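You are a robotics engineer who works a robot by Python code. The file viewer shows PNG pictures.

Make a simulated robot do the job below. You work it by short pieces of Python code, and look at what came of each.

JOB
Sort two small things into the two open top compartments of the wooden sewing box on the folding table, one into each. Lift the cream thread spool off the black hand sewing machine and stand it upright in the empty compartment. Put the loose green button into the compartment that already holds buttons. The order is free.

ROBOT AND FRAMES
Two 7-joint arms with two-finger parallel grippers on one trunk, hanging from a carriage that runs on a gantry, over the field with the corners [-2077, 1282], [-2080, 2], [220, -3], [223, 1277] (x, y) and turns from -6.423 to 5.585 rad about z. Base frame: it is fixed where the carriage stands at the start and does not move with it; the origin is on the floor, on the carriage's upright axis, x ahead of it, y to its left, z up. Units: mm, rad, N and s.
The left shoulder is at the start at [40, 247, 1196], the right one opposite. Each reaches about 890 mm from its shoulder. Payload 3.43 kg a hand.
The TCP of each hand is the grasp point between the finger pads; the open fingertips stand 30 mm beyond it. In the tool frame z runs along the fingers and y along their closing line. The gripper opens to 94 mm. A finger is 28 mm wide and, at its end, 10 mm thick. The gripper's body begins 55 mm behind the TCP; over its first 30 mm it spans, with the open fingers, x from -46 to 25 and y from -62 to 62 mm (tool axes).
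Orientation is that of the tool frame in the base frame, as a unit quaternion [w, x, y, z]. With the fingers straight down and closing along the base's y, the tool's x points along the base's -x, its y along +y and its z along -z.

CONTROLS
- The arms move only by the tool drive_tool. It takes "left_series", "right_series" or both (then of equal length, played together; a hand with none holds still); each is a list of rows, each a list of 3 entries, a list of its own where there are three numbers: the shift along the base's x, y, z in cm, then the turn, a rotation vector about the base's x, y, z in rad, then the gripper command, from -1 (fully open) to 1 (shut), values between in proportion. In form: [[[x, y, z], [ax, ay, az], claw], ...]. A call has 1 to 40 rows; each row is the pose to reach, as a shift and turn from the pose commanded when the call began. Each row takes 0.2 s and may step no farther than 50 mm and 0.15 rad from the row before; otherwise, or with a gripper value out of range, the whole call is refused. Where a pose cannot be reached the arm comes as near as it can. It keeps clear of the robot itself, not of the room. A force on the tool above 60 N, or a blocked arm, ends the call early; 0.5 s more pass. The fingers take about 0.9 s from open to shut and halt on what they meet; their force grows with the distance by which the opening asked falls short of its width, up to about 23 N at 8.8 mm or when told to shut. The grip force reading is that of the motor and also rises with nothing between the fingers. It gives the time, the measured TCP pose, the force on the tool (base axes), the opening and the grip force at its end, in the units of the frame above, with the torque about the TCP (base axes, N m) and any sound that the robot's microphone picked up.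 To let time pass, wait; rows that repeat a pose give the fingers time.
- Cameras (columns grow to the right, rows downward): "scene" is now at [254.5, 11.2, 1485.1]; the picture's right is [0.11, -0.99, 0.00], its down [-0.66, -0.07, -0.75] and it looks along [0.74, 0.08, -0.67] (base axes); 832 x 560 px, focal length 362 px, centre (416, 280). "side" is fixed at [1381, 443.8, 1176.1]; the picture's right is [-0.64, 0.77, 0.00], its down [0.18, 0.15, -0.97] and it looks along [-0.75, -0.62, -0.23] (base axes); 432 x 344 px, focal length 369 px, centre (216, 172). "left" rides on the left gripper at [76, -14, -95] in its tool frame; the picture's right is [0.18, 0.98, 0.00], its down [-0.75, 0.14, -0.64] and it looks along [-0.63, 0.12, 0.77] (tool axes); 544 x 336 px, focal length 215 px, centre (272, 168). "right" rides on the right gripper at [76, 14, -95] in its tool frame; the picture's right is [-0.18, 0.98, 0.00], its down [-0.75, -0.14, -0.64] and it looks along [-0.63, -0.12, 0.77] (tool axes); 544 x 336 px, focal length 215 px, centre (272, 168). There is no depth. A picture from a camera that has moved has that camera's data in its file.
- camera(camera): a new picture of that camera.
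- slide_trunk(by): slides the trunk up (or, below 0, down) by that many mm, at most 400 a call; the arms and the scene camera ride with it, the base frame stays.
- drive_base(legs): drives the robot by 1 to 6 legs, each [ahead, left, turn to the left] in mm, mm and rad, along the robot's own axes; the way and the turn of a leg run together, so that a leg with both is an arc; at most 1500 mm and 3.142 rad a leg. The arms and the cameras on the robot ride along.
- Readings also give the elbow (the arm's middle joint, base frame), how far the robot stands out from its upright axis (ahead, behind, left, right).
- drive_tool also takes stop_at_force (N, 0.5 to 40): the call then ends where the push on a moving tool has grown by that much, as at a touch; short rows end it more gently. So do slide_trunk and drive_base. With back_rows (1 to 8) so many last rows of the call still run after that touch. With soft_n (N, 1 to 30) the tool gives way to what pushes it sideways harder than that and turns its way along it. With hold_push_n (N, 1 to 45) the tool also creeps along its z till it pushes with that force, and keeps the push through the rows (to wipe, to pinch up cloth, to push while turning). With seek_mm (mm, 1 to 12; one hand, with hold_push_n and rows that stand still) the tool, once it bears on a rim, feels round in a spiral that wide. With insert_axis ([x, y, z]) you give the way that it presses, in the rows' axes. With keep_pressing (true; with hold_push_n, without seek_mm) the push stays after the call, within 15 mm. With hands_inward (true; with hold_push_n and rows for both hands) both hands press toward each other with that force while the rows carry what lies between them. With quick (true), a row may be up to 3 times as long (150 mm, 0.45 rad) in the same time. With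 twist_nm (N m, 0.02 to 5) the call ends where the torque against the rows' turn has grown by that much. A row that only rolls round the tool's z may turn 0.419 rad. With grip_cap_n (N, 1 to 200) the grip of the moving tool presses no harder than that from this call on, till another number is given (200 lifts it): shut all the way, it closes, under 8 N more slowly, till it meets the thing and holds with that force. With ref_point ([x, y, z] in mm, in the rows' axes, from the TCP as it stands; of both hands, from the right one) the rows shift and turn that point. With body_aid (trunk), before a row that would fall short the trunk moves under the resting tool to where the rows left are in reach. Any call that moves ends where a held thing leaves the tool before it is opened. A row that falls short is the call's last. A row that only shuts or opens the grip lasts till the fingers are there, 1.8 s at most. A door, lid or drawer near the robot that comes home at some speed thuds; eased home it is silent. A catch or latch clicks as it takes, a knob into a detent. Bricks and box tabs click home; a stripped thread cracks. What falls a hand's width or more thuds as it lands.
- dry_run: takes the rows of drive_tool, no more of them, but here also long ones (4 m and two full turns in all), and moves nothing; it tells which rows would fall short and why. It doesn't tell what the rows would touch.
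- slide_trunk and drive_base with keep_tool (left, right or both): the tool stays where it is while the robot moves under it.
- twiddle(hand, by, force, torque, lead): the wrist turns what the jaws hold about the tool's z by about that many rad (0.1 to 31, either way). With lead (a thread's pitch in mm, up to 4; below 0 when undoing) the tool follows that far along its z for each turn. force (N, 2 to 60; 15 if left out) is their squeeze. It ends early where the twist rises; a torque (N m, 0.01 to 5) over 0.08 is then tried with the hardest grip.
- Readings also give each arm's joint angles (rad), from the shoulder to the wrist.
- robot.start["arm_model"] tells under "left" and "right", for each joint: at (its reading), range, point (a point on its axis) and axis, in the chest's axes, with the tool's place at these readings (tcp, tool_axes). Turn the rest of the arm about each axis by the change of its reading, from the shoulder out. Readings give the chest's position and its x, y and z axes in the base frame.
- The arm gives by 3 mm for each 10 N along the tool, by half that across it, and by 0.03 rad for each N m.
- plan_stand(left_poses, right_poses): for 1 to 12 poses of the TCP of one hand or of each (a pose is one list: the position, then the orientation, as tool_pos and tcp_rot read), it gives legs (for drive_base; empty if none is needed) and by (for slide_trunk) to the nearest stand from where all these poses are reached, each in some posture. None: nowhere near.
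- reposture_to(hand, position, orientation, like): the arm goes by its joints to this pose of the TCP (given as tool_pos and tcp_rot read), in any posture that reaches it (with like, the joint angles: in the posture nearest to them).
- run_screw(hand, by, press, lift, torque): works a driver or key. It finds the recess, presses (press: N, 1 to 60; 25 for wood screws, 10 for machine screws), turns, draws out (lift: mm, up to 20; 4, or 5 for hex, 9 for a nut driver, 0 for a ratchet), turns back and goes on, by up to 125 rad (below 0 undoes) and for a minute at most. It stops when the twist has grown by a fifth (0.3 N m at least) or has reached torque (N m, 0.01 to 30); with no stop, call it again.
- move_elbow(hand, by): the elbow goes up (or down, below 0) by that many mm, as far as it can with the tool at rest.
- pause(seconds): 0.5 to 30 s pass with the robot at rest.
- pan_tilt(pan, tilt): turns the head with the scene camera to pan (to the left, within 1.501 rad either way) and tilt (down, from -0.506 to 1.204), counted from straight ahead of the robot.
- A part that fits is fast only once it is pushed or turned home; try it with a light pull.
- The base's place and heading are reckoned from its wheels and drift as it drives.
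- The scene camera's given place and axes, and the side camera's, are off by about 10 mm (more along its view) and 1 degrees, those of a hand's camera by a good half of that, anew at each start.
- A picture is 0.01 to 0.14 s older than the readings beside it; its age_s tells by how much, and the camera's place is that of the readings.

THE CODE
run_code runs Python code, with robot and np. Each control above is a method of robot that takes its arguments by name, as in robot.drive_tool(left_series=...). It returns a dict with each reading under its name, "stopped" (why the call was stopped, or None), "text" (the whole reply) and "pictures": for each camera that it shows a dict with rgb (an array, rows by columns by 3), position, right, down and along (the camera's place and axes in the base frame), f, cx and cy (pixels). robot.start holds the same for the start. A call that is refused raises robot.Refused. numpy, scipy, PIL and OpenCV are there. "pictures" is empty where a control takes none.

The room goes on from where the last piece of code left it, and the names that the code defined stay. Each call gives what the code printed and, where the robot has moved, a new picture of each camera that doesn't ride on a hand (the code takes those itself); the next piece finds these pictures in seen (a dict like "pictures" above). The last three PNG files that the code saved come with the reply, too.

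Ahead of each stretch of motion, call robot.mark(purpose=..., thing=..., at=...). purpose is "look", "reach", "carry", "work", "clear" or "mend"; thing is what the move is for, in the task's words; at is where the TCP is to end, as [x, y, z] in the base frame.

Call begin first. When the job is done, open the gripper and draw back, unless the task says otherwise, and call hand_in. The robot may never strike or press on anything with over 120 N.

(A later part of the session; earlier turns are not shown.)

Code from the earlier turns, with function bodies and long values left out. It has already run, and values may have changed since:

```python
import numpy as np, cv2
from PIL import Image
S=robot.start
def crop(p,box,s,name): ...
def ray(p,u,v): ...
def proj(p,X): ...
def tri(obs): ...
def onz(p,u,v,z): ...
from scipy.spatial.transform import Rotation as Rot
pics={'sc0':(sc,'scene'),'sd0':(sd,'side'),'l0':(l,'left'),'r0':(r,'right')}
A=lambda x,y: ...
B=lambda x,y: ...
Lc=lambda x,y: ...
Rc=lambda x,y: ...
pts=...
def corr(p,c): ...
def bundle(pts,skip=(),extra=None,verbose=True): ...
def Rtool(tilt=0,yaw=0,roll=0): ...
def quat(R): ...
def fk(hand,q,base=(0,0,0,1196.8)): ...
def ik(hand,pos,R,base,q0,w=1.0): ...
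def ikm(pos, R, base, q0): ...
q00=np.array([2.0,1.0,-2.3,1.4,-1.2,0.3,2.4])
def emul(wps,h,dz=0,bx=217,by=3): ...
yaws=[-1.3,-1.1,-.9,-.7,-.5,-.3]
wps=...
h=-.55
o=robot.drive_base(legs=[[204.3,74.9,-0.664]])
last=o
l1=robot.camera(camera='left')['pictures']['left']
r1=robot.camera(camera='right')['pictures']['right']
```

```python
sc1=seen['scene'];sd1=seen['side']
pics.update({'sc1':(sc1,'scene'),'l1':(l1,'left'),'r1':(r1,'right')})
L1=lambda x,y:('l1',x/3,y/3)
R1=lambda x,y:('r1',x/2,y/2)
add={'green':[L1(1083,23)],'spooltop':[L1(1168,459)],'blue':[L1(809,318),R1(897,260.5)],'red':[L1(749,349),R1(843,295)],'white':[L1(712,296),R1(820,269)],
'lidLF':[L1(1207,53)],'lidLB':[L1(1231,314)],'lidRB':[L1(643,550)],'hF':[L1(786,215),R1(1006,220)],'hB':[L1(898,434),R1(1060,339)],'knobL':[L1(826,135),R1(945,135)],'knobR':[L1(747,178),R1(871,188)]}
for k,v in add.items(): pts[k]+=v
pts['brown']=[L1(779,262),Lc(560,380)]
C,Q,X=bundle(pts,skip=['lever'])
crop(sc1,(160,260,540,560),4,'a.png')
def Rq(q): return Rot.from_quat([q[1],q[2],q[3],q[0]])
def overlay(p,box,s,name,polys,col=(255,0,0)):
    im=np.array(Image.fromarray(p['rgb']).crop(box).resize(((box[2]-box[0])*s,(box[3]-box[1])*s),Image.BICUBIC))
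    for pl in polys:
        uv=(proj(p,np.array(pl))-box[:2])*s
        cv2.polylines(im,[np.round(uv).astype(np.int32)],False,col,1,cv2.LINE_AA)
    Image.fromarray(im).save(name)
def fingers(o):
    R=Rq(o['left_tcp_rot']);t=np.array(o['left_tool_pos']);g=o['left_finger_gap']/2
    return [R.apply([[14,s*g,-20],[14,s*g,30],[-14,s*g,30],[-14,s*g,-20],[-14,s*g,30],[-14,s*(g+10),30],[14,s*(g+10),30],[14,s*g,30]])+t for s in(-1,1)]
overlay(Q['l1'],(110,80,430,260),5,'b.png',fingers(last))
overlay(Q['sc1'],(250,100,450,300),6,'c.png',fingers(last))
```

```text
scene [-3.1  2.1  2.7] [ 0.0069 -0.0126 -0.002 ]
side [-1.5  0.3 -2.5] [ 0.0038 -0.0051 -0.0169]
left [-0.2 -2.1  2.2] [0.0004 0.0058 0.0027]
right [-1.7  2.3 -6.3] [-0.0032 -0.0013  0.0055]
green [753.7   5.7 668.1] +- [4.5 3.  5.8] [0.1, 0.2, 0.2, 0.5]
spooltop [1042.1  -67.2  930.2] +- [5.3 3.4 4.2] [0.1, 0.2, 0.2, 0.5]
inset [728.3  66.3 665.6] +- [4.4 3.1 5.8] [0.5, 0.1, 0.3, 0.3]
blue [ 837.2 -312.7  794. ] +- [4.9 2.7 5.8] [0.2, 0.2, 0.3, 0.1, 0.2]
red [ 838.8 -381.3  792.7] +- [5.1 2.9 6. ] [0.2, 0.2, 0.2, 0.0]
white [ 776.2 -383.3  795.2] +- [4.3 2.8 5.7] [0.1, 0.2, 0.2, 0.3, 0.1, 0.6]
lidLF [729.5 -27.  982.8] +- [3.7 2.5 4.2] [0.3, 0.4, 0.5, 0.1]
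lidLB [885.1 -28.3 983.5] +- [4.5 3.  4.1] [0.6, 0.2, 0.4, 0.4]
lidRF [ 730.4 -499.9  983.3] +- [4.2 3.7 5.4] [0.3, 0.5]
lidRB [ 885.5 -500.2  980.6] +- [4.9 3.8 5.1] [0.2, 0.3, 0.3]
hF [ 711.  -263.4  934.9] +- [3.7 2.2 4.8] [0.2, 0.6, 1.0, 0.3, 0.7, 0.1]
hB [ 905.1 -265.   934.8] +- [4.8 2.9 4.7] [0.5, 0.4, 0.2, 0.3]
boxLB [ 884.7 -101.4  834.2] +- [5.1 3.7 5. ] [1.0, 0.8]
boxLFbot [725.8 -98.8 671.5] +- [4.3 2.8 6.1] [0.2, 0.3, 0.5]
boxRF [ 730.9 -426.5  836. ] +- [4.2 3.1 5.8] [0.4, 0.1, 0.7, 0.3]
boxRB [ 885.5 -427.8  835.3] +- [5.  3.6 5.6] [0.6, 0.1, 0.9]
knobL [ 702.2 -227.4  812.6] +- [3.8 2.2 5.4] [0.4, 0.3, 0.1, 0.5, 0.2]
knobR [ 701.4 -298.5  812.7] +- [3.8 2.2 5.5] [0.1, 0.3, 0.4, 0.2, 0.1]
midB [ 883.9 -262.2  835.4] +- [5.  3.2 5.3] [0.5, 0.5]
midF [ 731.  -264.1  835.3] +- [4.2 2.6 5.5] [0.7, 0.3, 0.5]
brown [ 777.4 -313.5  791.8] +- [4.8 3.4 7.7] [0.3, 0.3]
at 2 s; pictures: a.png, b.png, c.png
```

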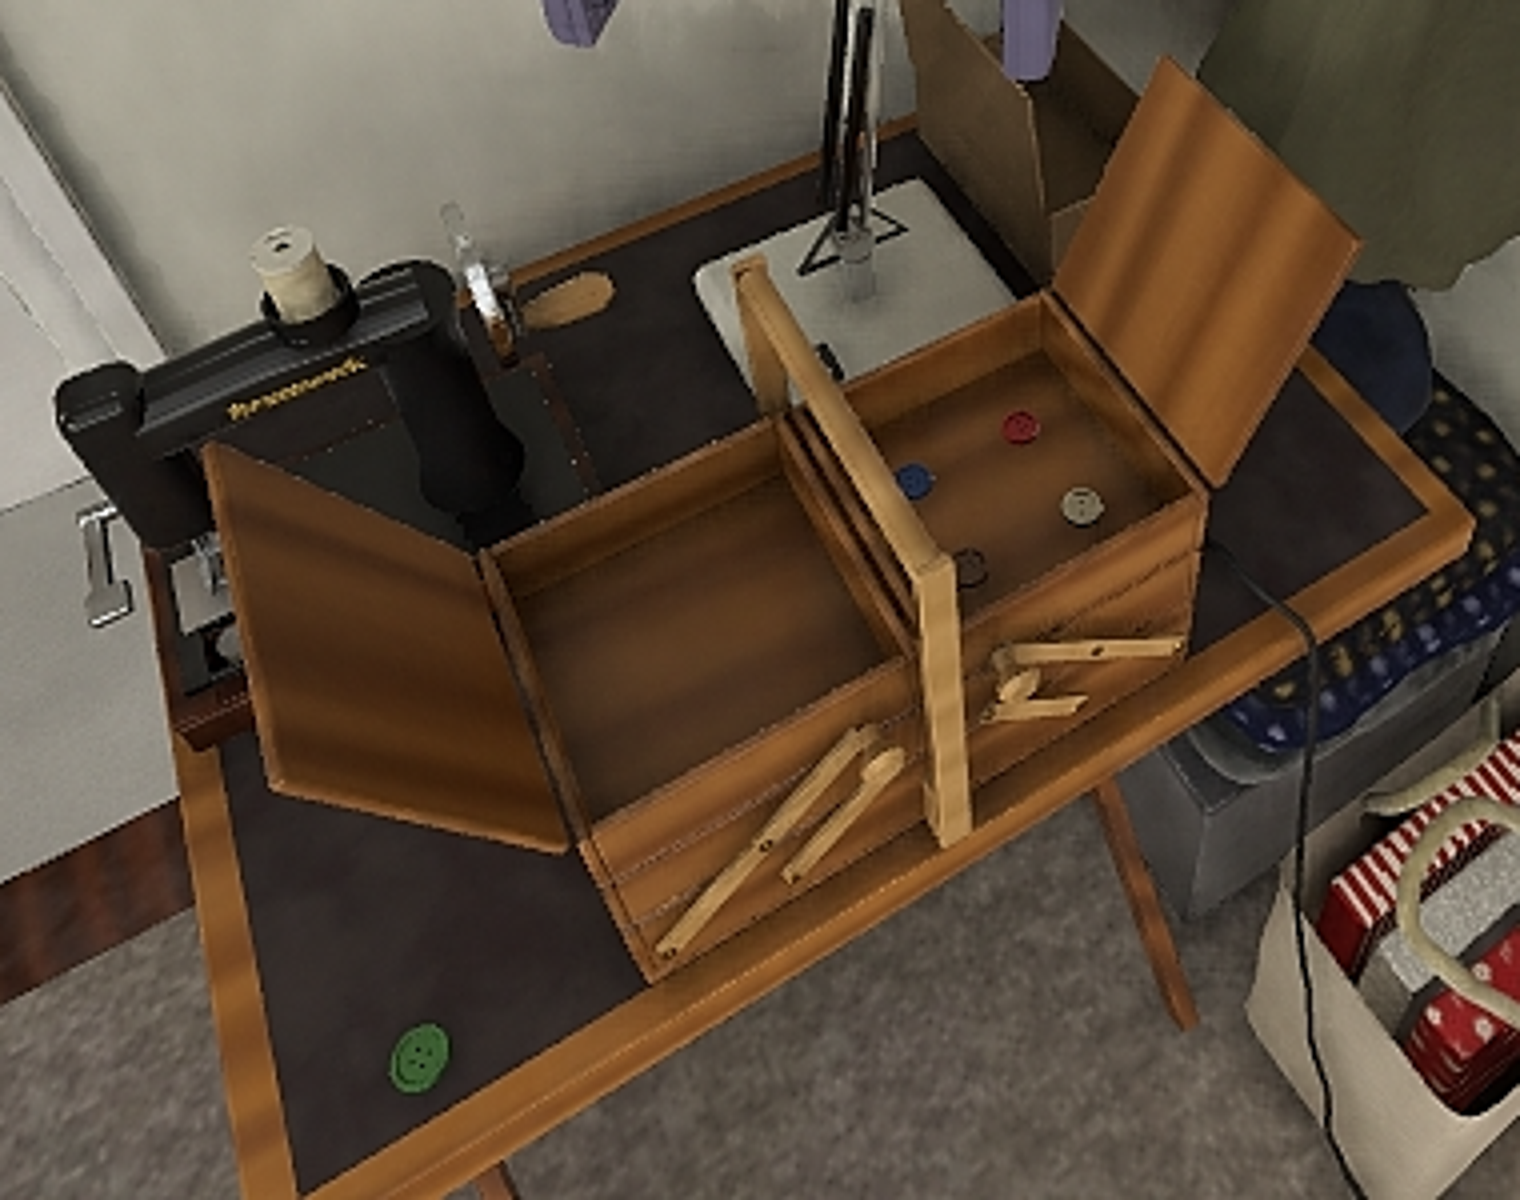

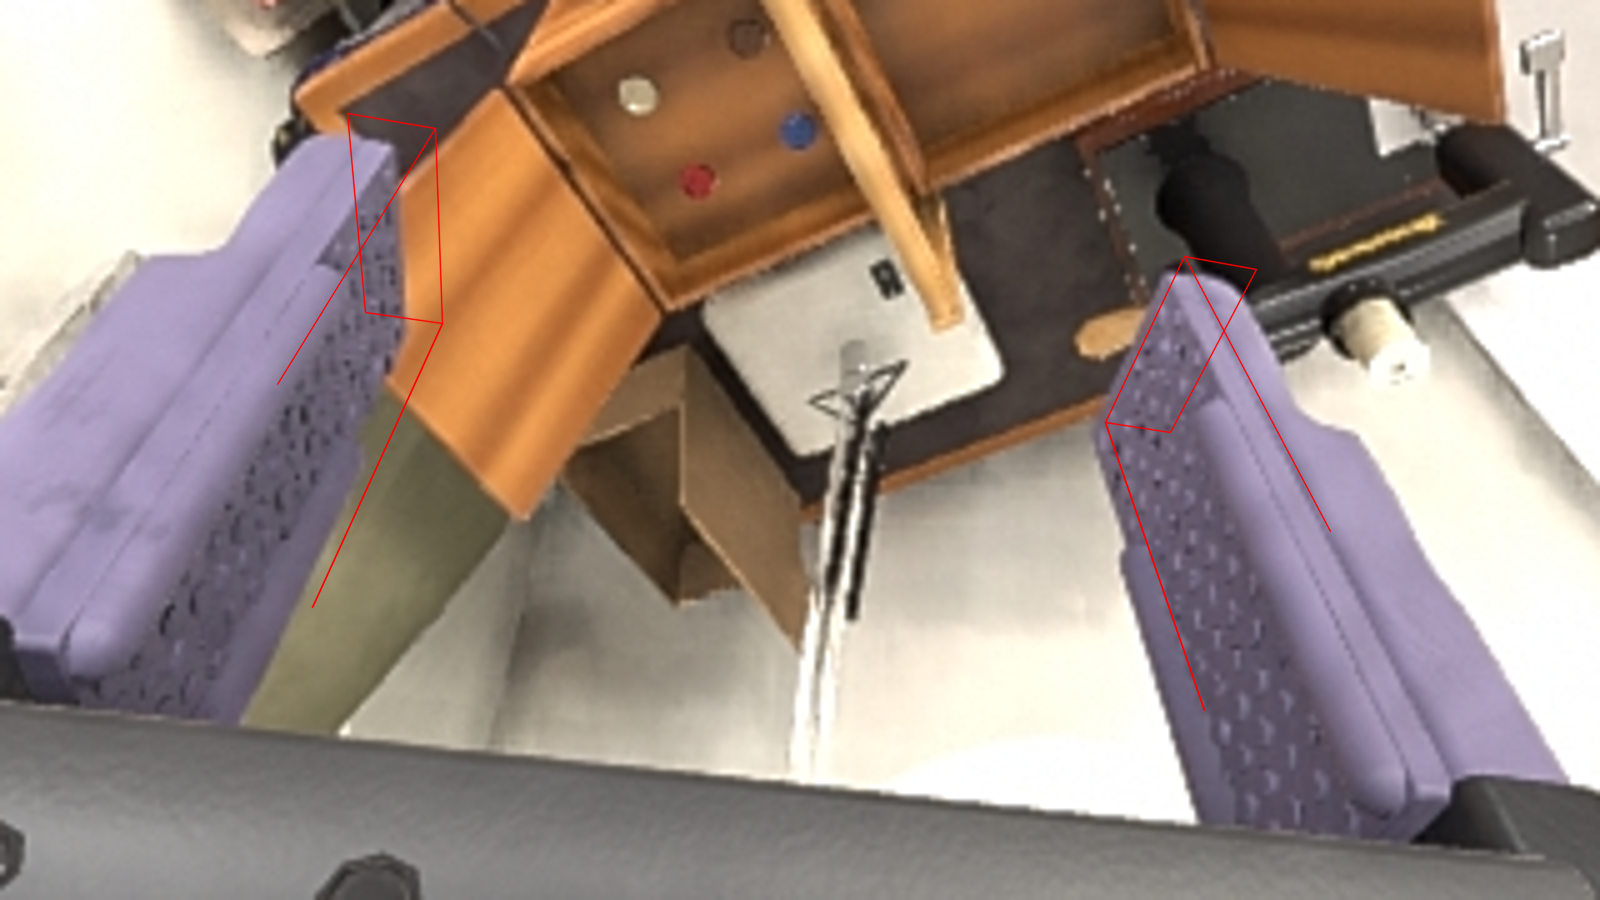

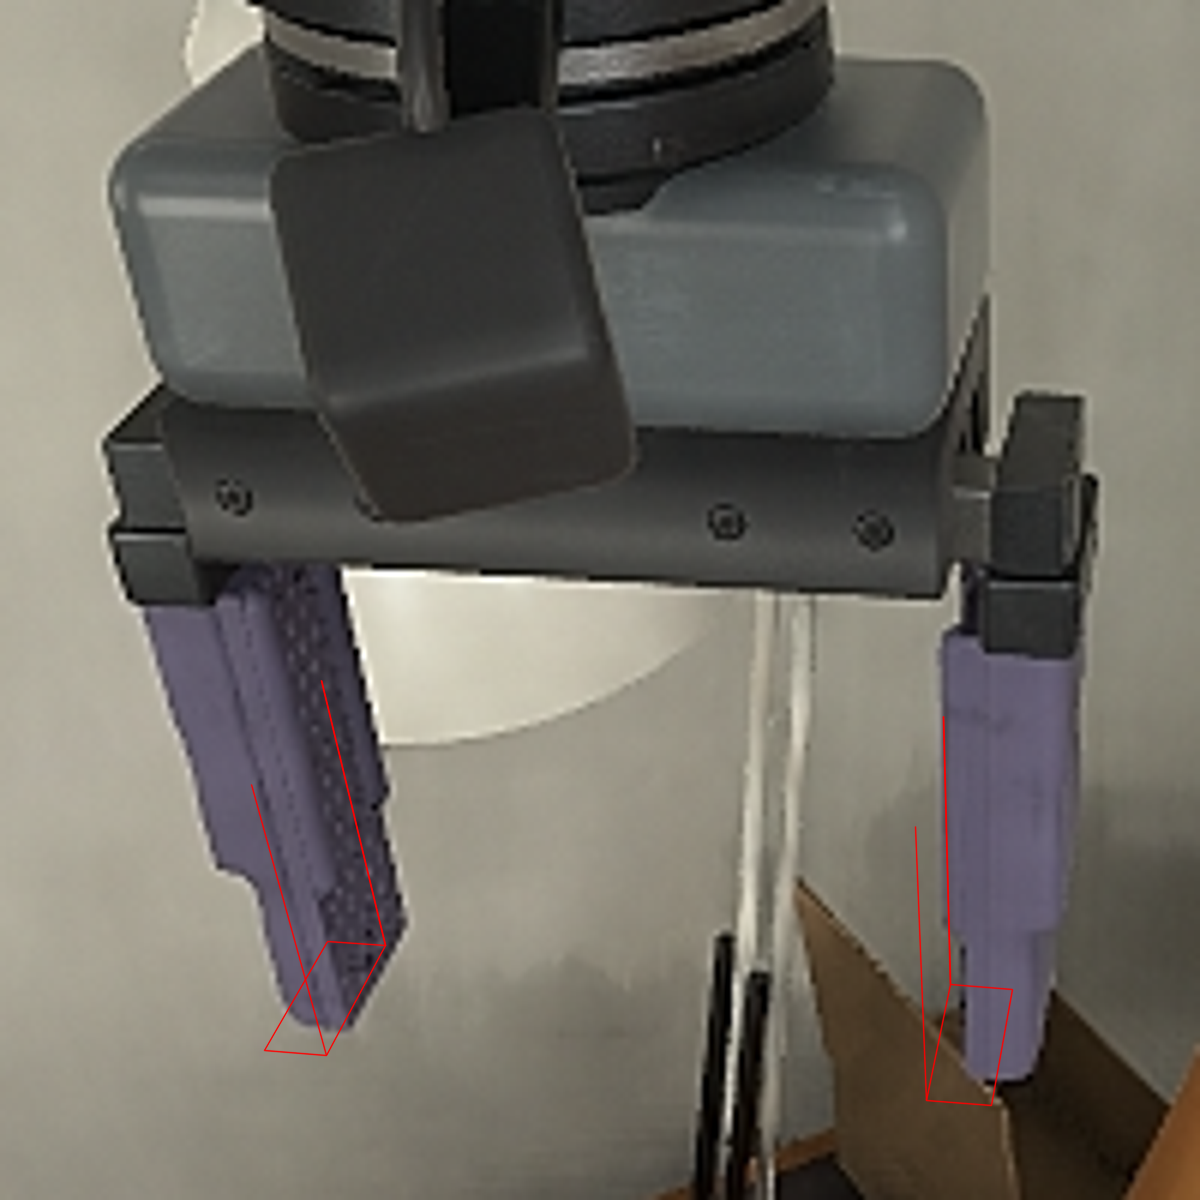

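```python
S1=lambda x,y:('sc1',160+x/4,260+y/4)
add={'green':[S1(420,1058)],'spooltop':[S1(282,249)],'blue':[S1(914,481)],'red':[S1(1021,427)],'white':[S1(1082,506)],'brown':[S1(966,568)],'lidLF':[S1(270,789)],'lidLB':[S1(207,444)],'lidRF':[S1(1362,243)],'lidRB':[S1(1166,55)],'hF':[S1(936,568)],'hB':[S1(749,264)],'knobL':[S1(882,769)],'knobR':[S1(1018,687)]}
for k,v in add.items(): pts[k]+=v
pts['lidknob']=[A(268,410),B(872,291),Lc(1010,648)]
st1=last
def extra(X,Q,C):
    p={'position':np.array([76.,-14,-95]),'right':np.array([0.183,0.9831,0]),'down':np.array([-0.7532,0.14,-0.6428]),'along':np.array([-0.6319,0.1178,0.766]),'f':215.4,'cx':272,'cy':168}
    p=corr(p,C['left']);res=[]
    for P3,(u,v) in [([14,-48,30],(393,138)),([-14,-48,30],(407,330)),([14,48,30],(1171,263)),([-14,48,30],(1092,431))]:
        res+=list((proj(p,P3)-[110+u/5,80+v/5])/1.5)
    return res
C,Q,X=bundle(pts,skip=['lever'],extra=extra)
from scipy.interpolate import PchipInterpolator
def ty(R):
    # tilt,yaw of a tool rotation
    M=R.as_matrix();yaw=np.arctan2(-M[0,1],M[1,1]);t=np.arctan2(M[0,2]*np.cos(yaw)+M[1,2]*np.sin(yaw),-M[2,2]);return t,yaw
def g2c(g): return float(np.clip(1-2*g/94,-1,1))
def path(o,wps,g0,v=42,w=0.12,ease=True):
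    t,y=ty(Rq(o['left_tcp_rot']))
    W=np.array([list(o['left_tool_pos'])+[t,y,g0]]+[list(p)+[t,y,g] for p,t,y,g in wps],float)
    d=np.maximum(np.linalg.norm(np.diff(W[:,:3],axis=0),axis=1)/v,np.linalg.norm(np.diff(W[:,3:5],axis=0),axis=1)/w)+1e-6
    s=np.r_[0,np.cumsum(d)];f=PchipInterpolator(s,W)
    n=int(np.ceil(s[-1]))+(2 if ease else 0);k=np.ones(n)
    if ease and n>=4: k[[0,-1]]=.33;k[[1,-2]]=.7
    return f(np.cumsum(k)/k.sum()*s[-1])
def rows(o,Pth):
    p0=np.array(o['left_tool_pos']);R0=Rq(o['left_tcp_rot'])
    return [[[float(a) for a in (p[:3]-p0)/10],[float(a) for a in (Rtool(p[3],p[4])*R0.inv()).as_rotvec()],g2c(p[5])] for p in Pth]
def grid(a,b,c,n=18):
    a,b,c=map(np.array,(a,b,c));return np.array([a+(b-a)*i+(c-a)*j for i in np.linspace(0,1,n) for j in np.linspace(0,1,n)])
def envpts():
    E={}
    E['lidL']=np.vstack([grid(X['lidLF']+[0,d,0],X['lidLB']+[0,d,0],[729,-99+d,838]) for d in(-4,4)])
    E['lidR']=np.vstack([grid(X['lidRF']+[0,d,0],X['lidRB']+[0,d,0],[730,-428+d,838]) for d in(-4,4)])
    E['knob']=X['lidknob']+13*np.vstack([np.eye(3),-np.eye(3)])
    E['handle']=np.vstack([grid([704,-254,937],[910,-255,937],[704,-274,937]),grid([704,-254,917],[910,-255,917],[704,-274,917]),grid([716,-254,937],[716,-254,800],[716,-274,937]),grid([898,-254,937],[898,-254,800],[898,-274,937])])
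    E['rim']=np.vstack([np.linspace([x,-100,836],[x,-427,836],60) for x in(728,735,878,885)]+[np.linspace([728,y,836],[885,y,836],30) for y in(-100,-107,-256,-271,-420)])
    E['boxside']=grid([728,-99,836],[885,-99,836],[728,-99,668])
    E['lamp']=np.array([[1035+r*np.cos(a),-322+r*np.sin(a),z] for a in np.linspace(0,6.28,30) for r,z in[(88,1140),(82,1180),(45,1250),(38,1340)]])
    return E
def clear(Pth,o):
    E=envpts();best={}
    ch=o['chest position'];base=(ch[0],ch[1],o['robot x, y, heading'][2],ch[2]);q=np.array(o['left_joint angles'])
    for i,p in enumerate(Pth):
        R=Rtool(p[3],p[4]);g=p[5]/2;hw=max(52,g+15)
        boxes={'finger':([-15,-g-16,-55],[15,g+16,30]),'body':([-46,-hw,-125],[27,hw,-55]),'cam':([55,-38,-130],[103,10,-78]),'wrist':([-48,-48,-235],[48,48,-125])}
        m,q=ikm(p[:3],R,base,q);J=fk('left',q,base)[2]
        for en,e in E.items():
            L=R.inv().apply(e-p[:3])
            ds={bn:np.linalg.norm(np.maximum(0,np.maximum(np.array(lo)-L,L-np.array(hi))),axis=1).min() for bn,(lo,hi) in boxes.items()}
            ds['fore']=min(np.linalg.norm(e-c,axis=1).min() for c in np.linspace(J[3],J[4],8))-48
            for bn,d in ds.items():
                if d<best.get((en,bn),(45,))[0]: best[(en,bn)]=(round(float(d)),i)
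    return best
Pth=path(last,[([725,-50,1160],.08,-.85,80),([745,65,1020],.14,-1.05,62),([745,62,890],.14,-1.1,52),([750,24,775],.14,-1.1,52)],94)
print(len(Pth),clear(Pth,last));print(robot.dry_run(left_series=rows(last,Pth))['text'])
print(clear(np.array([[754,5,z,.14,-1.1,52] for z in (740,720,695)]),last))
```

```text
scene [-11.9   4.7   4.2] [ 0.0088 -0.0054 -0.0035]
side [ -0.7   3.4 -10.6] [ 0.0009 -0.0061 -0.0117]
left [ 3.  -2.8  4.6] [-0.001   0.0043  0.0021]
right [-1.4  1.  -3.8] [-0.0035 -0.0016  0.0057]
green [758.    7.6 660.7] +- [3.1 2.  3.7] [0.1, 0.2, 0.3, 0.7, 0.1]
spooltop [1046.7  -65.8  926.2] +- [3.5 2.2 2.5] [0.1, 0.3, 0.3, 0.6, 0.2]
inset [732.4  68.6 657.9] +- [3.2 2.1 3.8] [0.5, 0.1, 0.2, 0.3]
blue [ 841.  -313.2  788.8] +- [3.4 1.8 3.8] [0.2, 0.1, 0.2, 0.2, 0.4, 0.5]
red [ 841.6 -382.2  788.2] +- [3.7 2.  4.3] [0.2, 0.2, 0.6, 0.1, 0.4]
white [ 779.7 -384.1  789.7] +- [2.9 1.8 3.6] [0.2, 0.3, 0.3, 0.2, 0.2, 0.8, 0.1]
lidLF [732.9 -23.8 977.7] +- [2.1 1.6 2.4] [0.3, 0.4, 0.9, 0.4, 1.1]
lidLB [889.3 -26.  979.4] +- [2.8 1.9 2.3] [0.6, 0.4, 0.2, 0.2, 0.4]
lidRF [ 731.6 -501.5  978.6] +- [2.8 2.7 3.6] [1.1, 0.3, 0.5]
lidRB [ 888.8 -502.1  977.5] +- [3.3 2.6 3.2] [0.1, 0.2, 1.0, 0.5]
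hF [ 714.  -263.2  930.1] +- [2.2 1.4 2.8] [0.7, 0.6, 0.9, 0.4, 0.5, 0.2, 1.1]
hB [ 909.1 -264.8  930.5] +- [3.2 1.8 2.9] [0.6, 0.5, 0.5, 0.4, 0.1]
boxLB [ 888.9 -100.   828.9] +- [3.6 2.9 3.2] [1.0, 0.8]
boxLFbot [729.7 -97.8 664. ] +- [3.1 2.  4. ] [0.2, 0.4, 0.4]
boxRF [ 733.9 -427.7  830.6] +- [2.9 2.3 3.8] [0.4, 0.1, 0.9, 0.4]
boxRB [ 889.5 -429.3  830.6] +- [3.4 2.6 3.6] [0.5, 0.1, 0.7]
knobL [ 705.1 -226.6  806.7] +- [2.6 1.4 3.6] [0.5, 0.5, 0.3, 0.6, 0.2, 0.8]
knobR [ 704.4 -298.5  807.2] +- [2.5 1.4 3.5] [0.3, 0.5, 0.2, 0.0, 0.1, 0.1]
midB [ 888.  -262.2  830.4] +- [3.4 2.4 3.4] [0.5, 0.5]
midF [ 734.2 -263.9  829.7] +- [2.8 1.9 3.6] [0.6, 0.4, 0.5]
brown [ 780.7 -312.9  788.4] +- [3.5 2.3 5.5] [0.3, 0.5, 0.1]
lidknob [812.8 -23.7 932.6] +- [2.9 2.  2.6] [1.0, 0.4, 0.4]
18 {('lidL', 'body'): (33, 15), ('lidL', 'wrist'): (11, 17), ('knob', 'body'): (40, 16), ('knob', 'wrist'): (33, 17)}
every row is in reach
{('lidL', 'body'): (32, 0), ('lidL', 'wrist'): (0, 0), ('lidL', 'fore'): (16, 1), ('knob', 'wrist'): (19, 0), ('knob', 'fore'): (34, 2)}
at 2 s; pictures: scene, side
```

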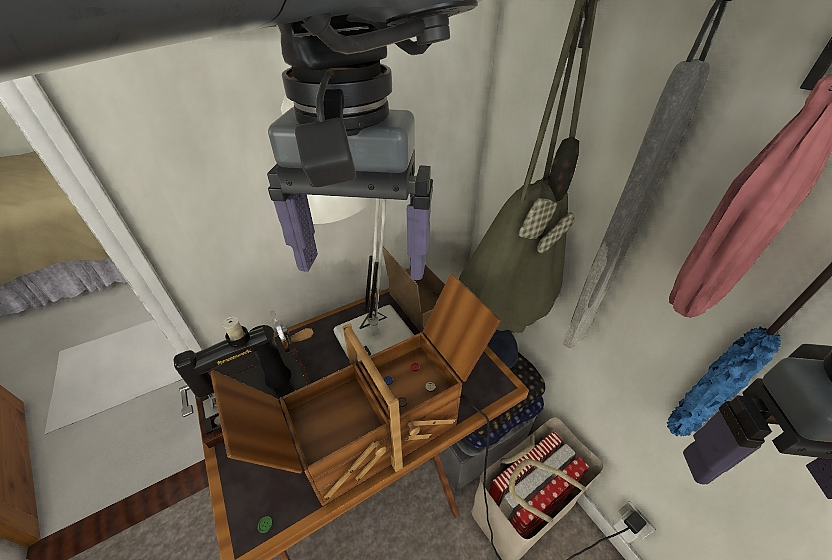

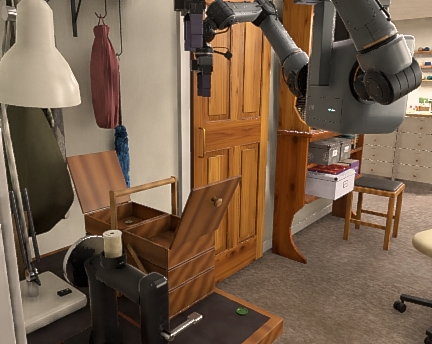

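```python
Pth=path(last,[([725,-50,1160],.09,-.9,80),([745,68,1020],.18,-1.15,62),([748,62,890],.18,-1.2,52),([752,42,790],.18,-1.2,52)],94)
print(len(Pth),clear(Pth,last));d=robot.dry_run(left_series=rows(last,Pth))['text'];print(d)
def show(o):
    for k in ['stopped','clock','left_tool_pos','left_wrist_force','left_finger_gap','left_gripper_force','left_joint angles','left_elbow','chest position']: print(k,o[k])
    print('tilt,yaw',np.round(ty(Rq(o['left_tcp_rot'])),3),'y axis z',round(Rq(o['left_tcp_rot']).as_matrix()[2,1],4))
    for k in o:
        if k not in S: print(k,o[k])
if 'every row' in d:
    robot.mark(purpose="reach",thing="loose green button",at=[757,8,690])
    last=robot.drive_tool(left_series=rows(last,Pth));show(last)
    l2=robot.camera(camera='left')['pictures']['left'];st2=last
    crop(l2,(0,0,544,336),3,'a.png')
```

```text
18 {('lidL', 'body'): (37, 13), ('lidL', 'wrist'): (35, 17)}
every row is in reach
stopped None
clock 6.3
left_tool_pos [753.1, 40.8, 789.8]
left_wrist_force [0.5, 0.3, -0.5]
left_finger_gap 52.4
left_gripper_force 0.1
left_joint angles [1.611, 1.222, -2.11, 1.974, -0.918, -0.202, 1.698]
left_elbow [695.2, 333.2, 1183.5]
chest position [207.8, 6.6, 1196.9]
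tilt,yaw [ 0.178 -1.204] y axis z -0.0014
left joints allow a turn about the tool's z of [4.712, -1.222]
at 6 s; pictures: scene, side, a.png
```

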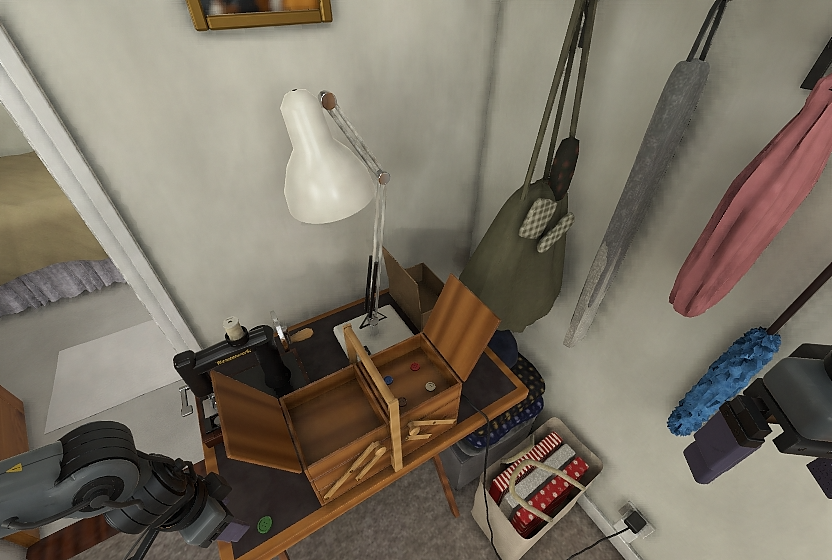

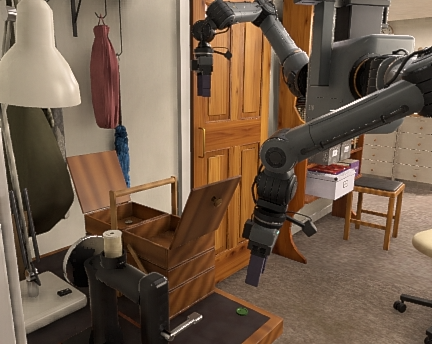

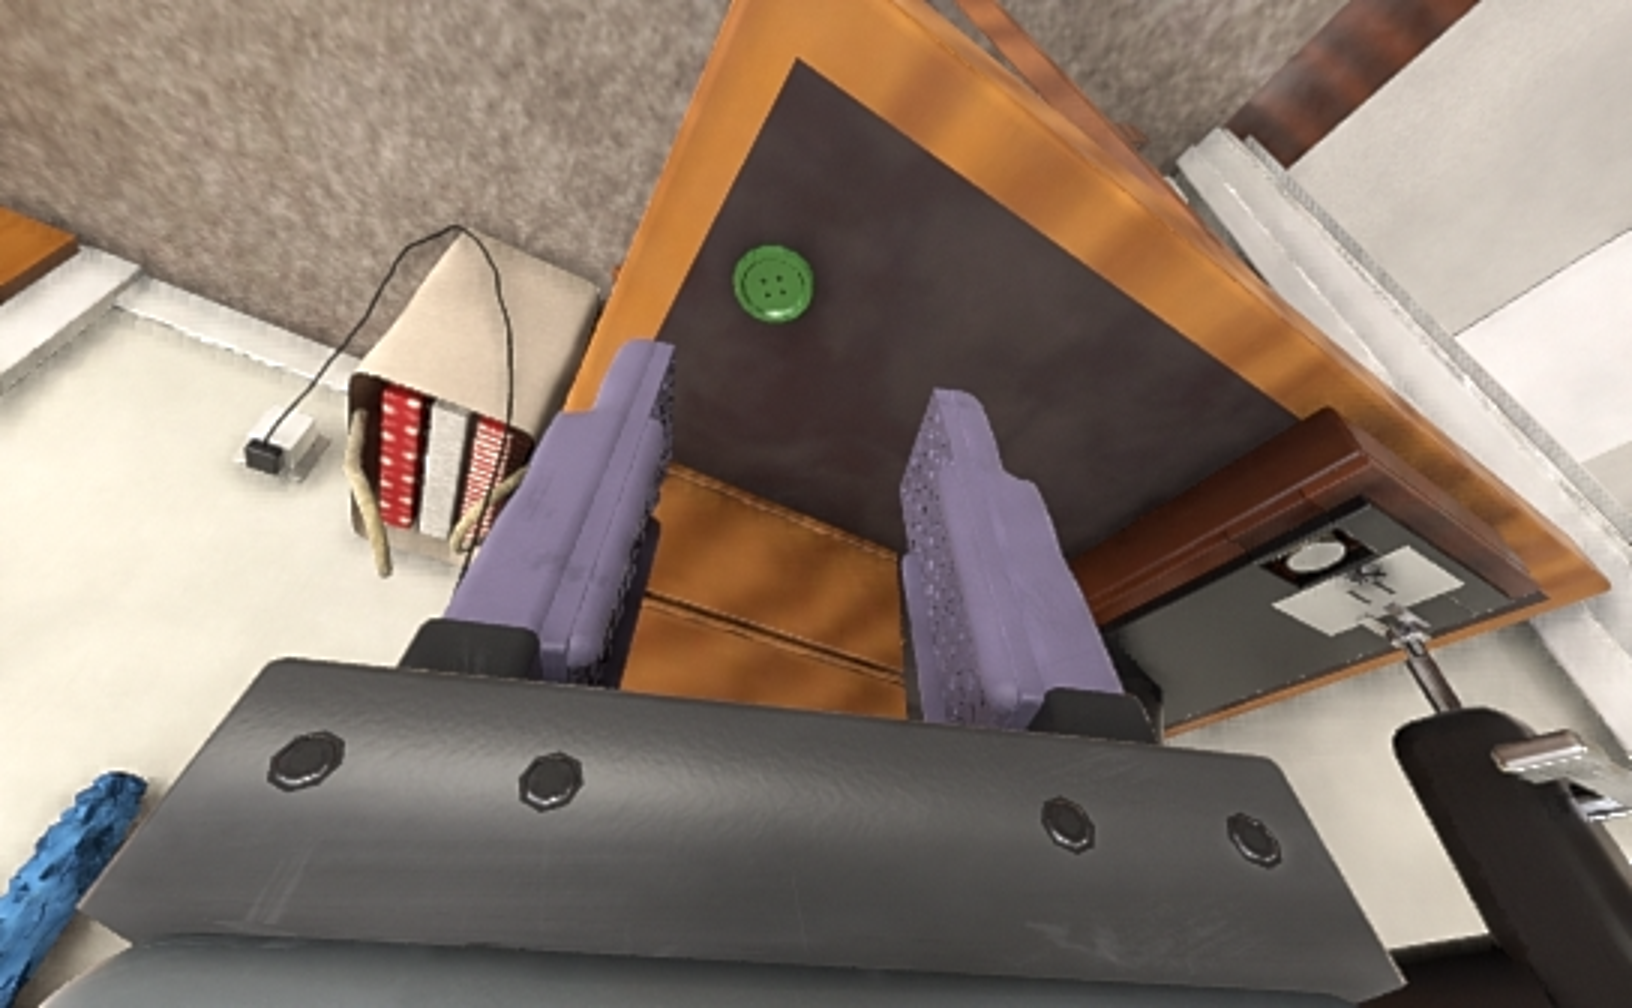

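```python
pics['l2']=(l2,'left');L2=lambda x,y:('l2',x/3,y/3)
pts['green'].append(L2(773,287));pts['inset'].append(L2(797,58))
C,Q,X=bundle(pts,skip=['lever'],extra=extra)
g=X['green']
print('diam',np.linalg.norm(onz(Q['l2'],734/3,284/3,g[2])-onz(Q['l2'],813/3,288/3,g[2])))
crop(l2,(230,70,290,120),16,'a.png');crop(seen['side'],(190,120,330,330),5,'b.png');crop(seen['side'],(225,298,260,325),24,'c.png')
```

```text
scene [-12.1   4.7   4. ] [ 0.0098 -0.0033 -0.0028]
side [-2.1  2.1 -7.1] [ 0.002  -0.0049 -0.011 ]
left [ 3.4 -2.9  4.1] [-0.0017  0.0014  0.0023]
right [-1.7  1.4 -5.2] [-0.0041 -0.0024  0.0066]
green [757.6   5.5 664.3] +- [0.9 1.1 1.8] [0.3, 0.3, 0.0, 0.8, 0.1, 0.5]
spooltop [1045.1  -67.6  928.3] +- [1.9 1.5 1.8] [0.1, 0.2, 0.3, 0.7, 0.2]
inset [731.3  67.2 660.8] +- [0.8 1.  2. ] [0.3, 0.3, 0.4, 0.4, 0.1]
blue [ 839.5 -314.1  791.5] +- [2.  1.4 2.6] [0.2, 0.1, 0.2, 0.2, 0.4, 0.5]
red [ 840.  -382.8  790.9] +- [2.4 1.6 3.2] [0.2, 0.3, 0.6, 0.1, 0.5]
white [ 778.2 -384.7  792.5] +- [1.4 1.4 2.2] [0.2, 0.3, 0.3, 0.2, 0.2, 0.8, 0.1]
lidLF [732.3 -25.  979.4] +- [1.3 1.1 1.8] [0.3, 0.4, 0.8, 0.5, 1.0]
lidLB [888.1 -27.6 981.2] +- [1.6 1.3 1.8] [0.5, 0.5, 0.4, 0.2, 0.4]
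lidRF [ 730.  -501.6  980.9] +- [1.9 2.2 2.7] [0.9, 0.3, 0.5]
lidRB [ 886.8 -502.4  979.8] +- [2.  2.1 2.3] [0.1, 0.2, 1.2, 0.4]
hF [ 713.  -263.8  932.1] +- [1.3 1.1 2. ] [0.7, 0.6, 0.9, 0.4, 0.5, 0.1, 1.2]
hB [ 907.4 -265.7  932.7] +- [1.7 1.4 2. ] [0.5, 0.5, 0.5, 0.4, 0.2]
boxLB [ 887.6 -101.3  831.3] +- [2.4 2.7 2.3] [1.0, 0.8]
boxLFbot [728.8 -99.  667.1] +- [1.6 1.6 2.4] [0.2, 0.4, 0.4]
boxRF [ 732.3 -428.1  833.3] +- [1.7 1.9 2.4] [0.4, 0.1, 0.9, 0.4]
boxRB [ 887.6 -429.9  833.3] +- [1.9 2.2 2.4] [0.5, 0.1, 0.7]
knobL [ 704.2 -227.4  809. ] +- [1.5 1.1 2.5] [0.5, 0.5, 0.3, 0.6, 0.2, 0.7]
knobR [ 703.4 -299.1  809.5] +- [1.4 1.1 2.3] [0.3, 0.4, 0.2, 0.0, 0.1, 0.1]
midB [ 886.4 -263.2  833. ] +- [2.1 2.1 2.4] [0.5, 0.6]
midF [ 733.  -264.5  832.3] +- [1.7 1.6 2.4] [0.6, 0.3, 0.5]
brown [ 779.4 -313.7  791. ] +- [2.4 2.  4.6] [0.3, 0.5, 0.2]
lidknob [811.9 -24.9 934.6] +- [1.8 1.6 1.9] [1.0, 0.4, 0.4]
diam 27.384789316358344
at 6 s; pictures: a.png, b.png, c.png
```

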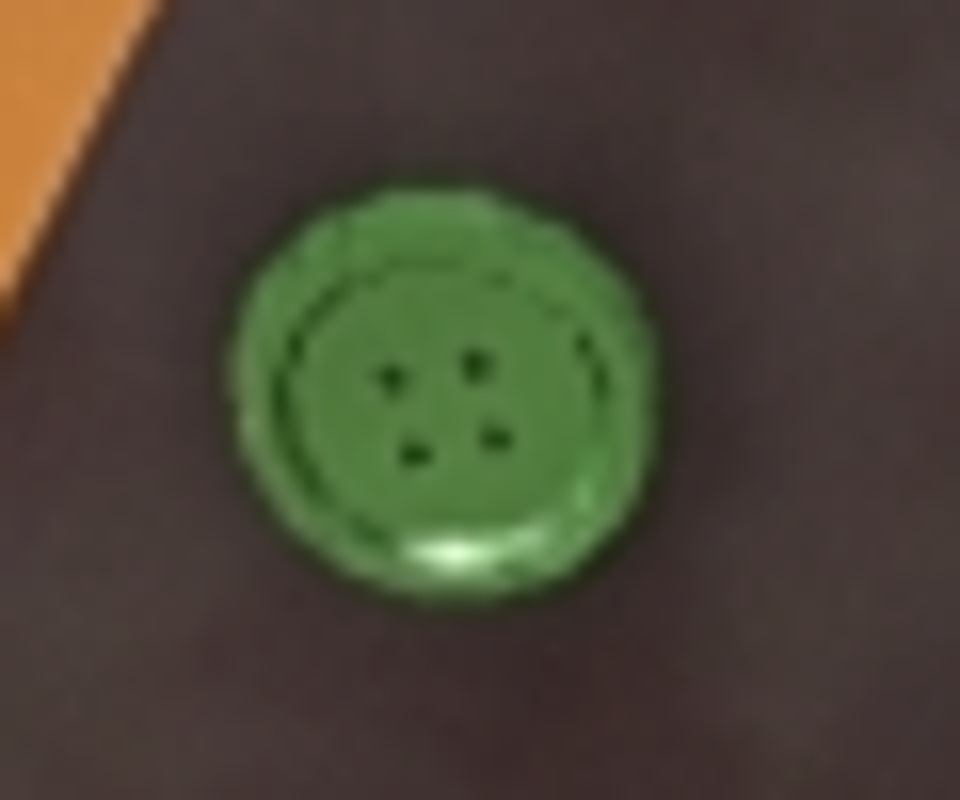

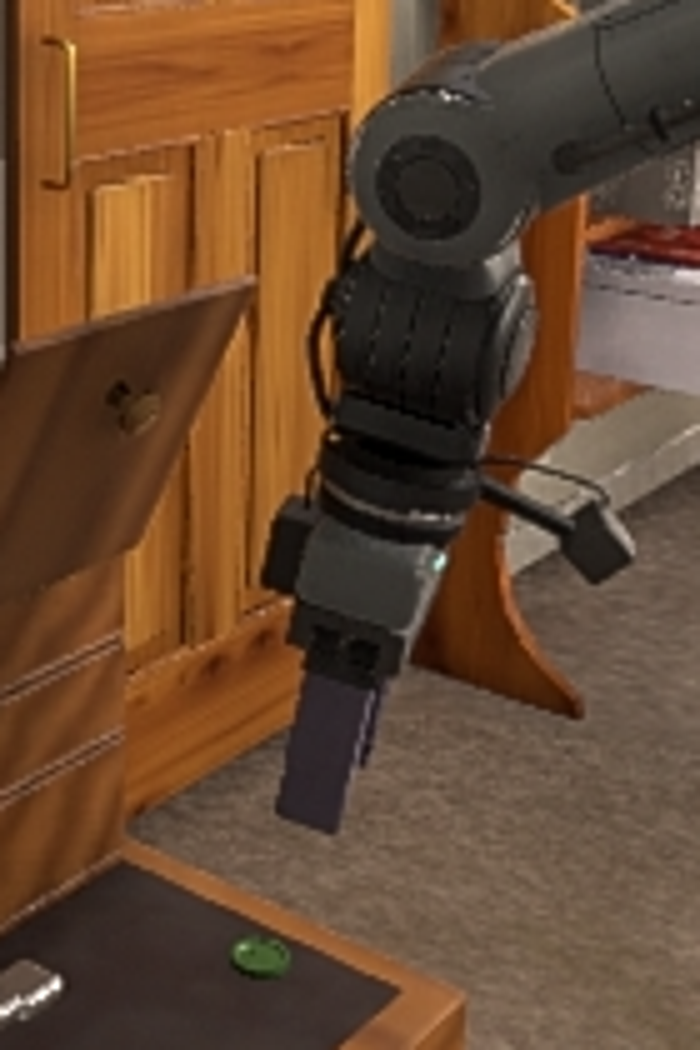

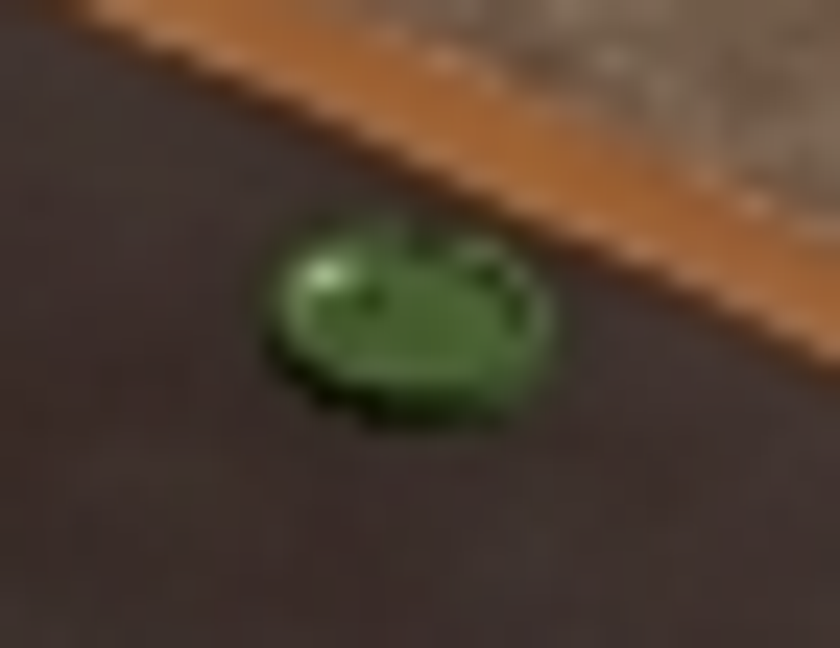

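```python
Pth=path(last,[([757,12,735],.165,-1.2,48),([757.6,5.5,701],.16,-1.2,48)],52,v=28)
print(Pth.round(2))
last=robot.drive_tool(left_series=rows(last,Pth));show(last)
l3=robot.camera(camera='left')['pictures']['left'];st3=last
q3=corr(l3,C['left'])
circ=lambda c,r:[c+r*np.array([np.cos(a),np.sin(a),0]) for a in np.linspace(0,2*np.pi,40)]
overlay(q3,(150,50,400,240),5,'a.png',fingers(last)+[circ(X['green'],14)])
```

```text
[[753.8   35.91 783.28   0.18  -1.2   51.19]
 [755.12  26.61 769.01   0.17  -1.2   49.67]
 [756.52  16.22 747.68   0.17  -1.2   48.25]
 [757.25   9.55 725.39   0.16  -1.2   48.  ]
 [757.55   6.41 708.95   0.16  -1.2   48.  ]
 [757.6    5.5  701.     0.16  -1.2   48.  ]]
stopped None
clock 7.9
left_tool_pos [756.3, 6.5, 701.3]
left_wrist_force [1.0, -0.4, -0.6]
left_finger_gap 49.2
left_gripper_force 0.0
left_joint angles [1.389, 1.0, -2.11, 1.737, -0.731, -0.227, 1.693]
left_elbow [711.9, 268.2, 1142.6]
chest position [207.9, 6.7, 1197.0]
tilt,yaw [ 0.163 -1.195] y axis z 0.0021
left joints allow a turn about the tool's z of [4.887, -1.396]
at 8 s; pictures: scene, side, a.png
```

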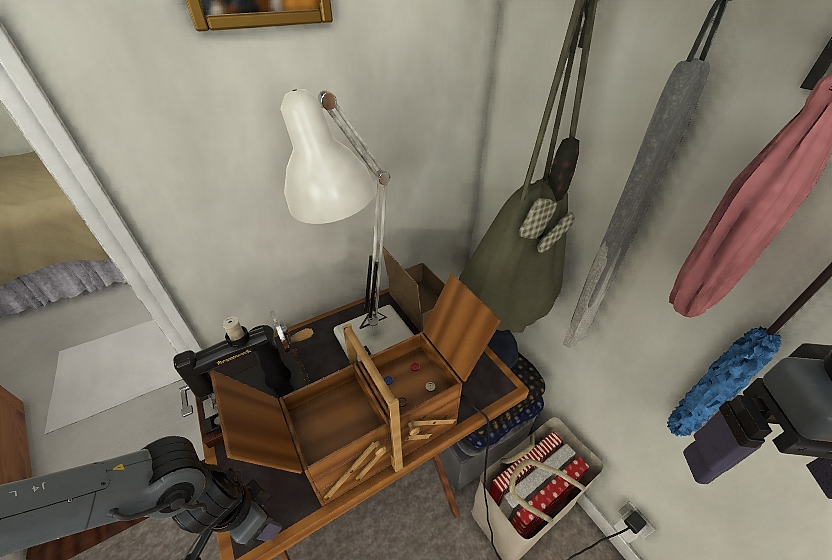

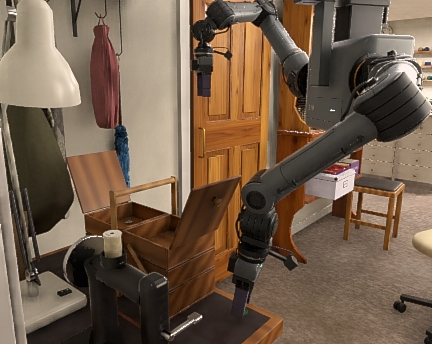

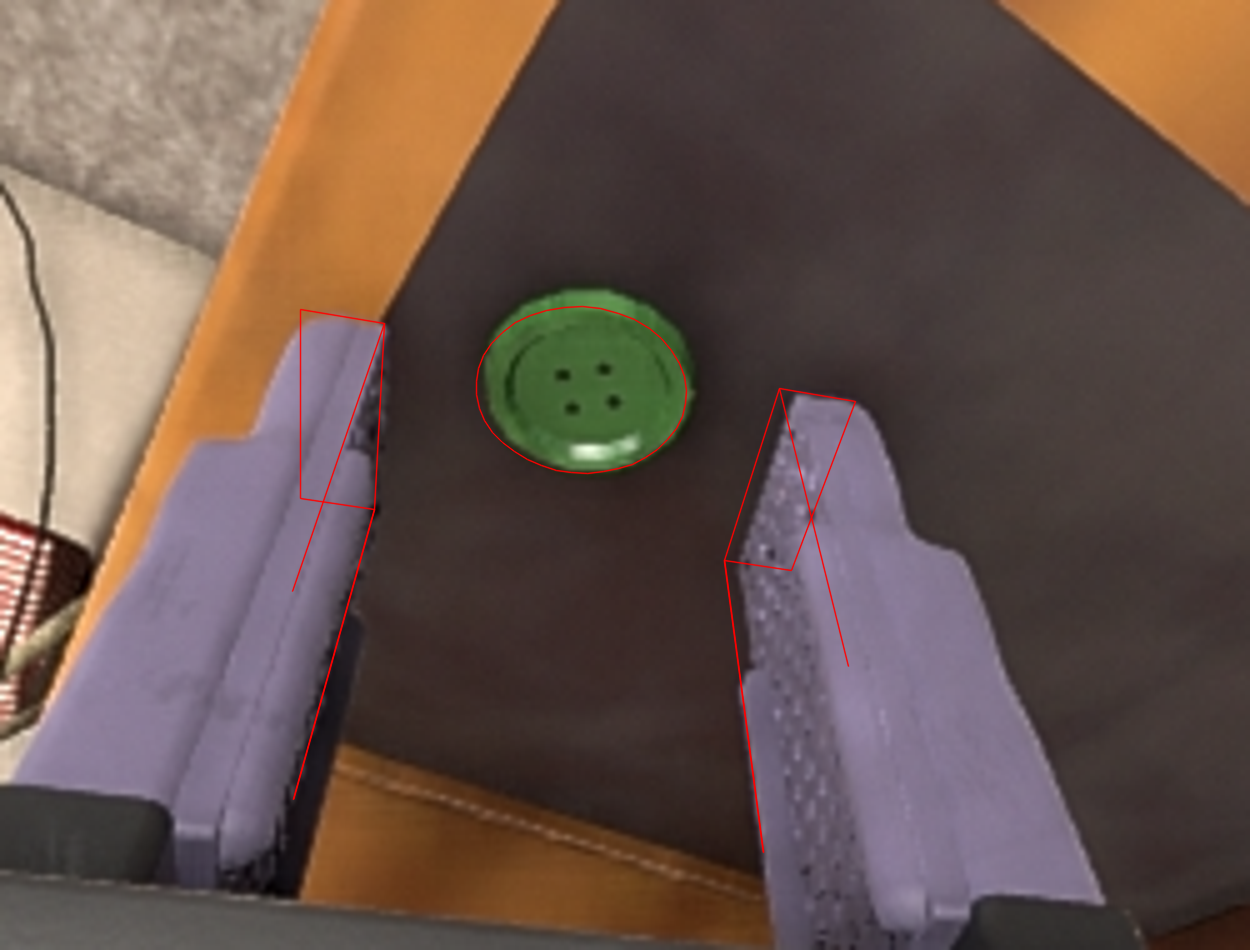

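```python
rs=[[[0.15*min(1,i/3),-0.03*min(1,i/3),-0.2*i],[0,0,0],g2c(48)] for i in range(1,8)]
last=robot.drive_tool(left_series=rs,stop_at_force=3);show(last);print(last['text'])
l4=robot.camera(camera='left')['pictures']['left']
overlay(corr(l4,C['left']),(150,50,400,240),5,'a.png',fingers(last)+[circ(X['green'],14)])
```

```text
stopped stopped in row 7 (left hand): the force on the tool changed by as much as was asked; the commanded pose now lies on the row's line, as far along as the tool got
clock 9.8
left_tool_pos [758.5, 5.8, 691.8]
left_wrist_force [-0.8, 1.2, -0.1]
left_finger_gap 49.0
left_gripper_force 0.2
left_joint angles [1.377, 0.981, -2.129, 1.703, -0.702, -0.216, 1.686]
left_elbow [717.1, 260.5, 1141.2]
chest position [208.1, 6.8, 1196.8]
tilt,yaw [ 0.163 -1.196] y axis z -0.0006
left joints allow a turn about the tool's z of [4.712, -1.396]
stopped in row 7 (left hand) the force on the tool changed by as much as was asked; the commanded pose now lies on the row's line, as far along as the tool got
clock: 9.8
left_tool_pos: [758.5, 5.8, 691.8]
left_tcp_rot: [0.067, 0.561, 0.824, -0.046]
left_wrist_force: [-0.8, 1.2, -0.1]
left_torque: [0.05, 0.03, -0.04]
left_finger_gap: 49.0
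left_gripper_force: 0.2
left_joint angles: [1.377, 0.981, -2.129, 1.703, -0.702, -0.216, 1.686]
left_elbow: [717.1, 260.5, 1141.2]
right_tool_pos: [375.8, -457.7, 1165.0]
right_tcp_rot: [0.0, 0.325, 0.946, 0.0]
right_wrist_force: [-0.1, -0.1, 0.6]
right_torque: [0.0, -0.04, 0.0]
right_finger_gap: 93.9
right_gripper_force: 0.1
right_joint angles: [-0.33, 2.529, 0.651, 2.014, -1.168, 0.82, 2.677]
right_elbow: [67.8, -427.3, 1462.5]
left joints allow a turn about the tool's z of: [4.712, -1.396]
trunk travel left (down, up): [-590.0, 191.0]
robot x, y, heading: [210.8, 8.4, -0.663]
stands out: [474.0, 94.0, 594.0, 506.0]
chest position: [208.1, 6.8, 1196.8]
chest axes: [[0.7896, -0.6137, 0.0], [0.6137, 0.7896, 0.0], [0.0, 0.0, 1.0]]
head pan, tilt: [0.108, 0.728]
stopped in row 7 (left hand): the force on the tool changed by as much as was asked; the commanded pose now lies on the row's line, as far along as the tool got
at 10 s; pictures: scene, side, a.png
```

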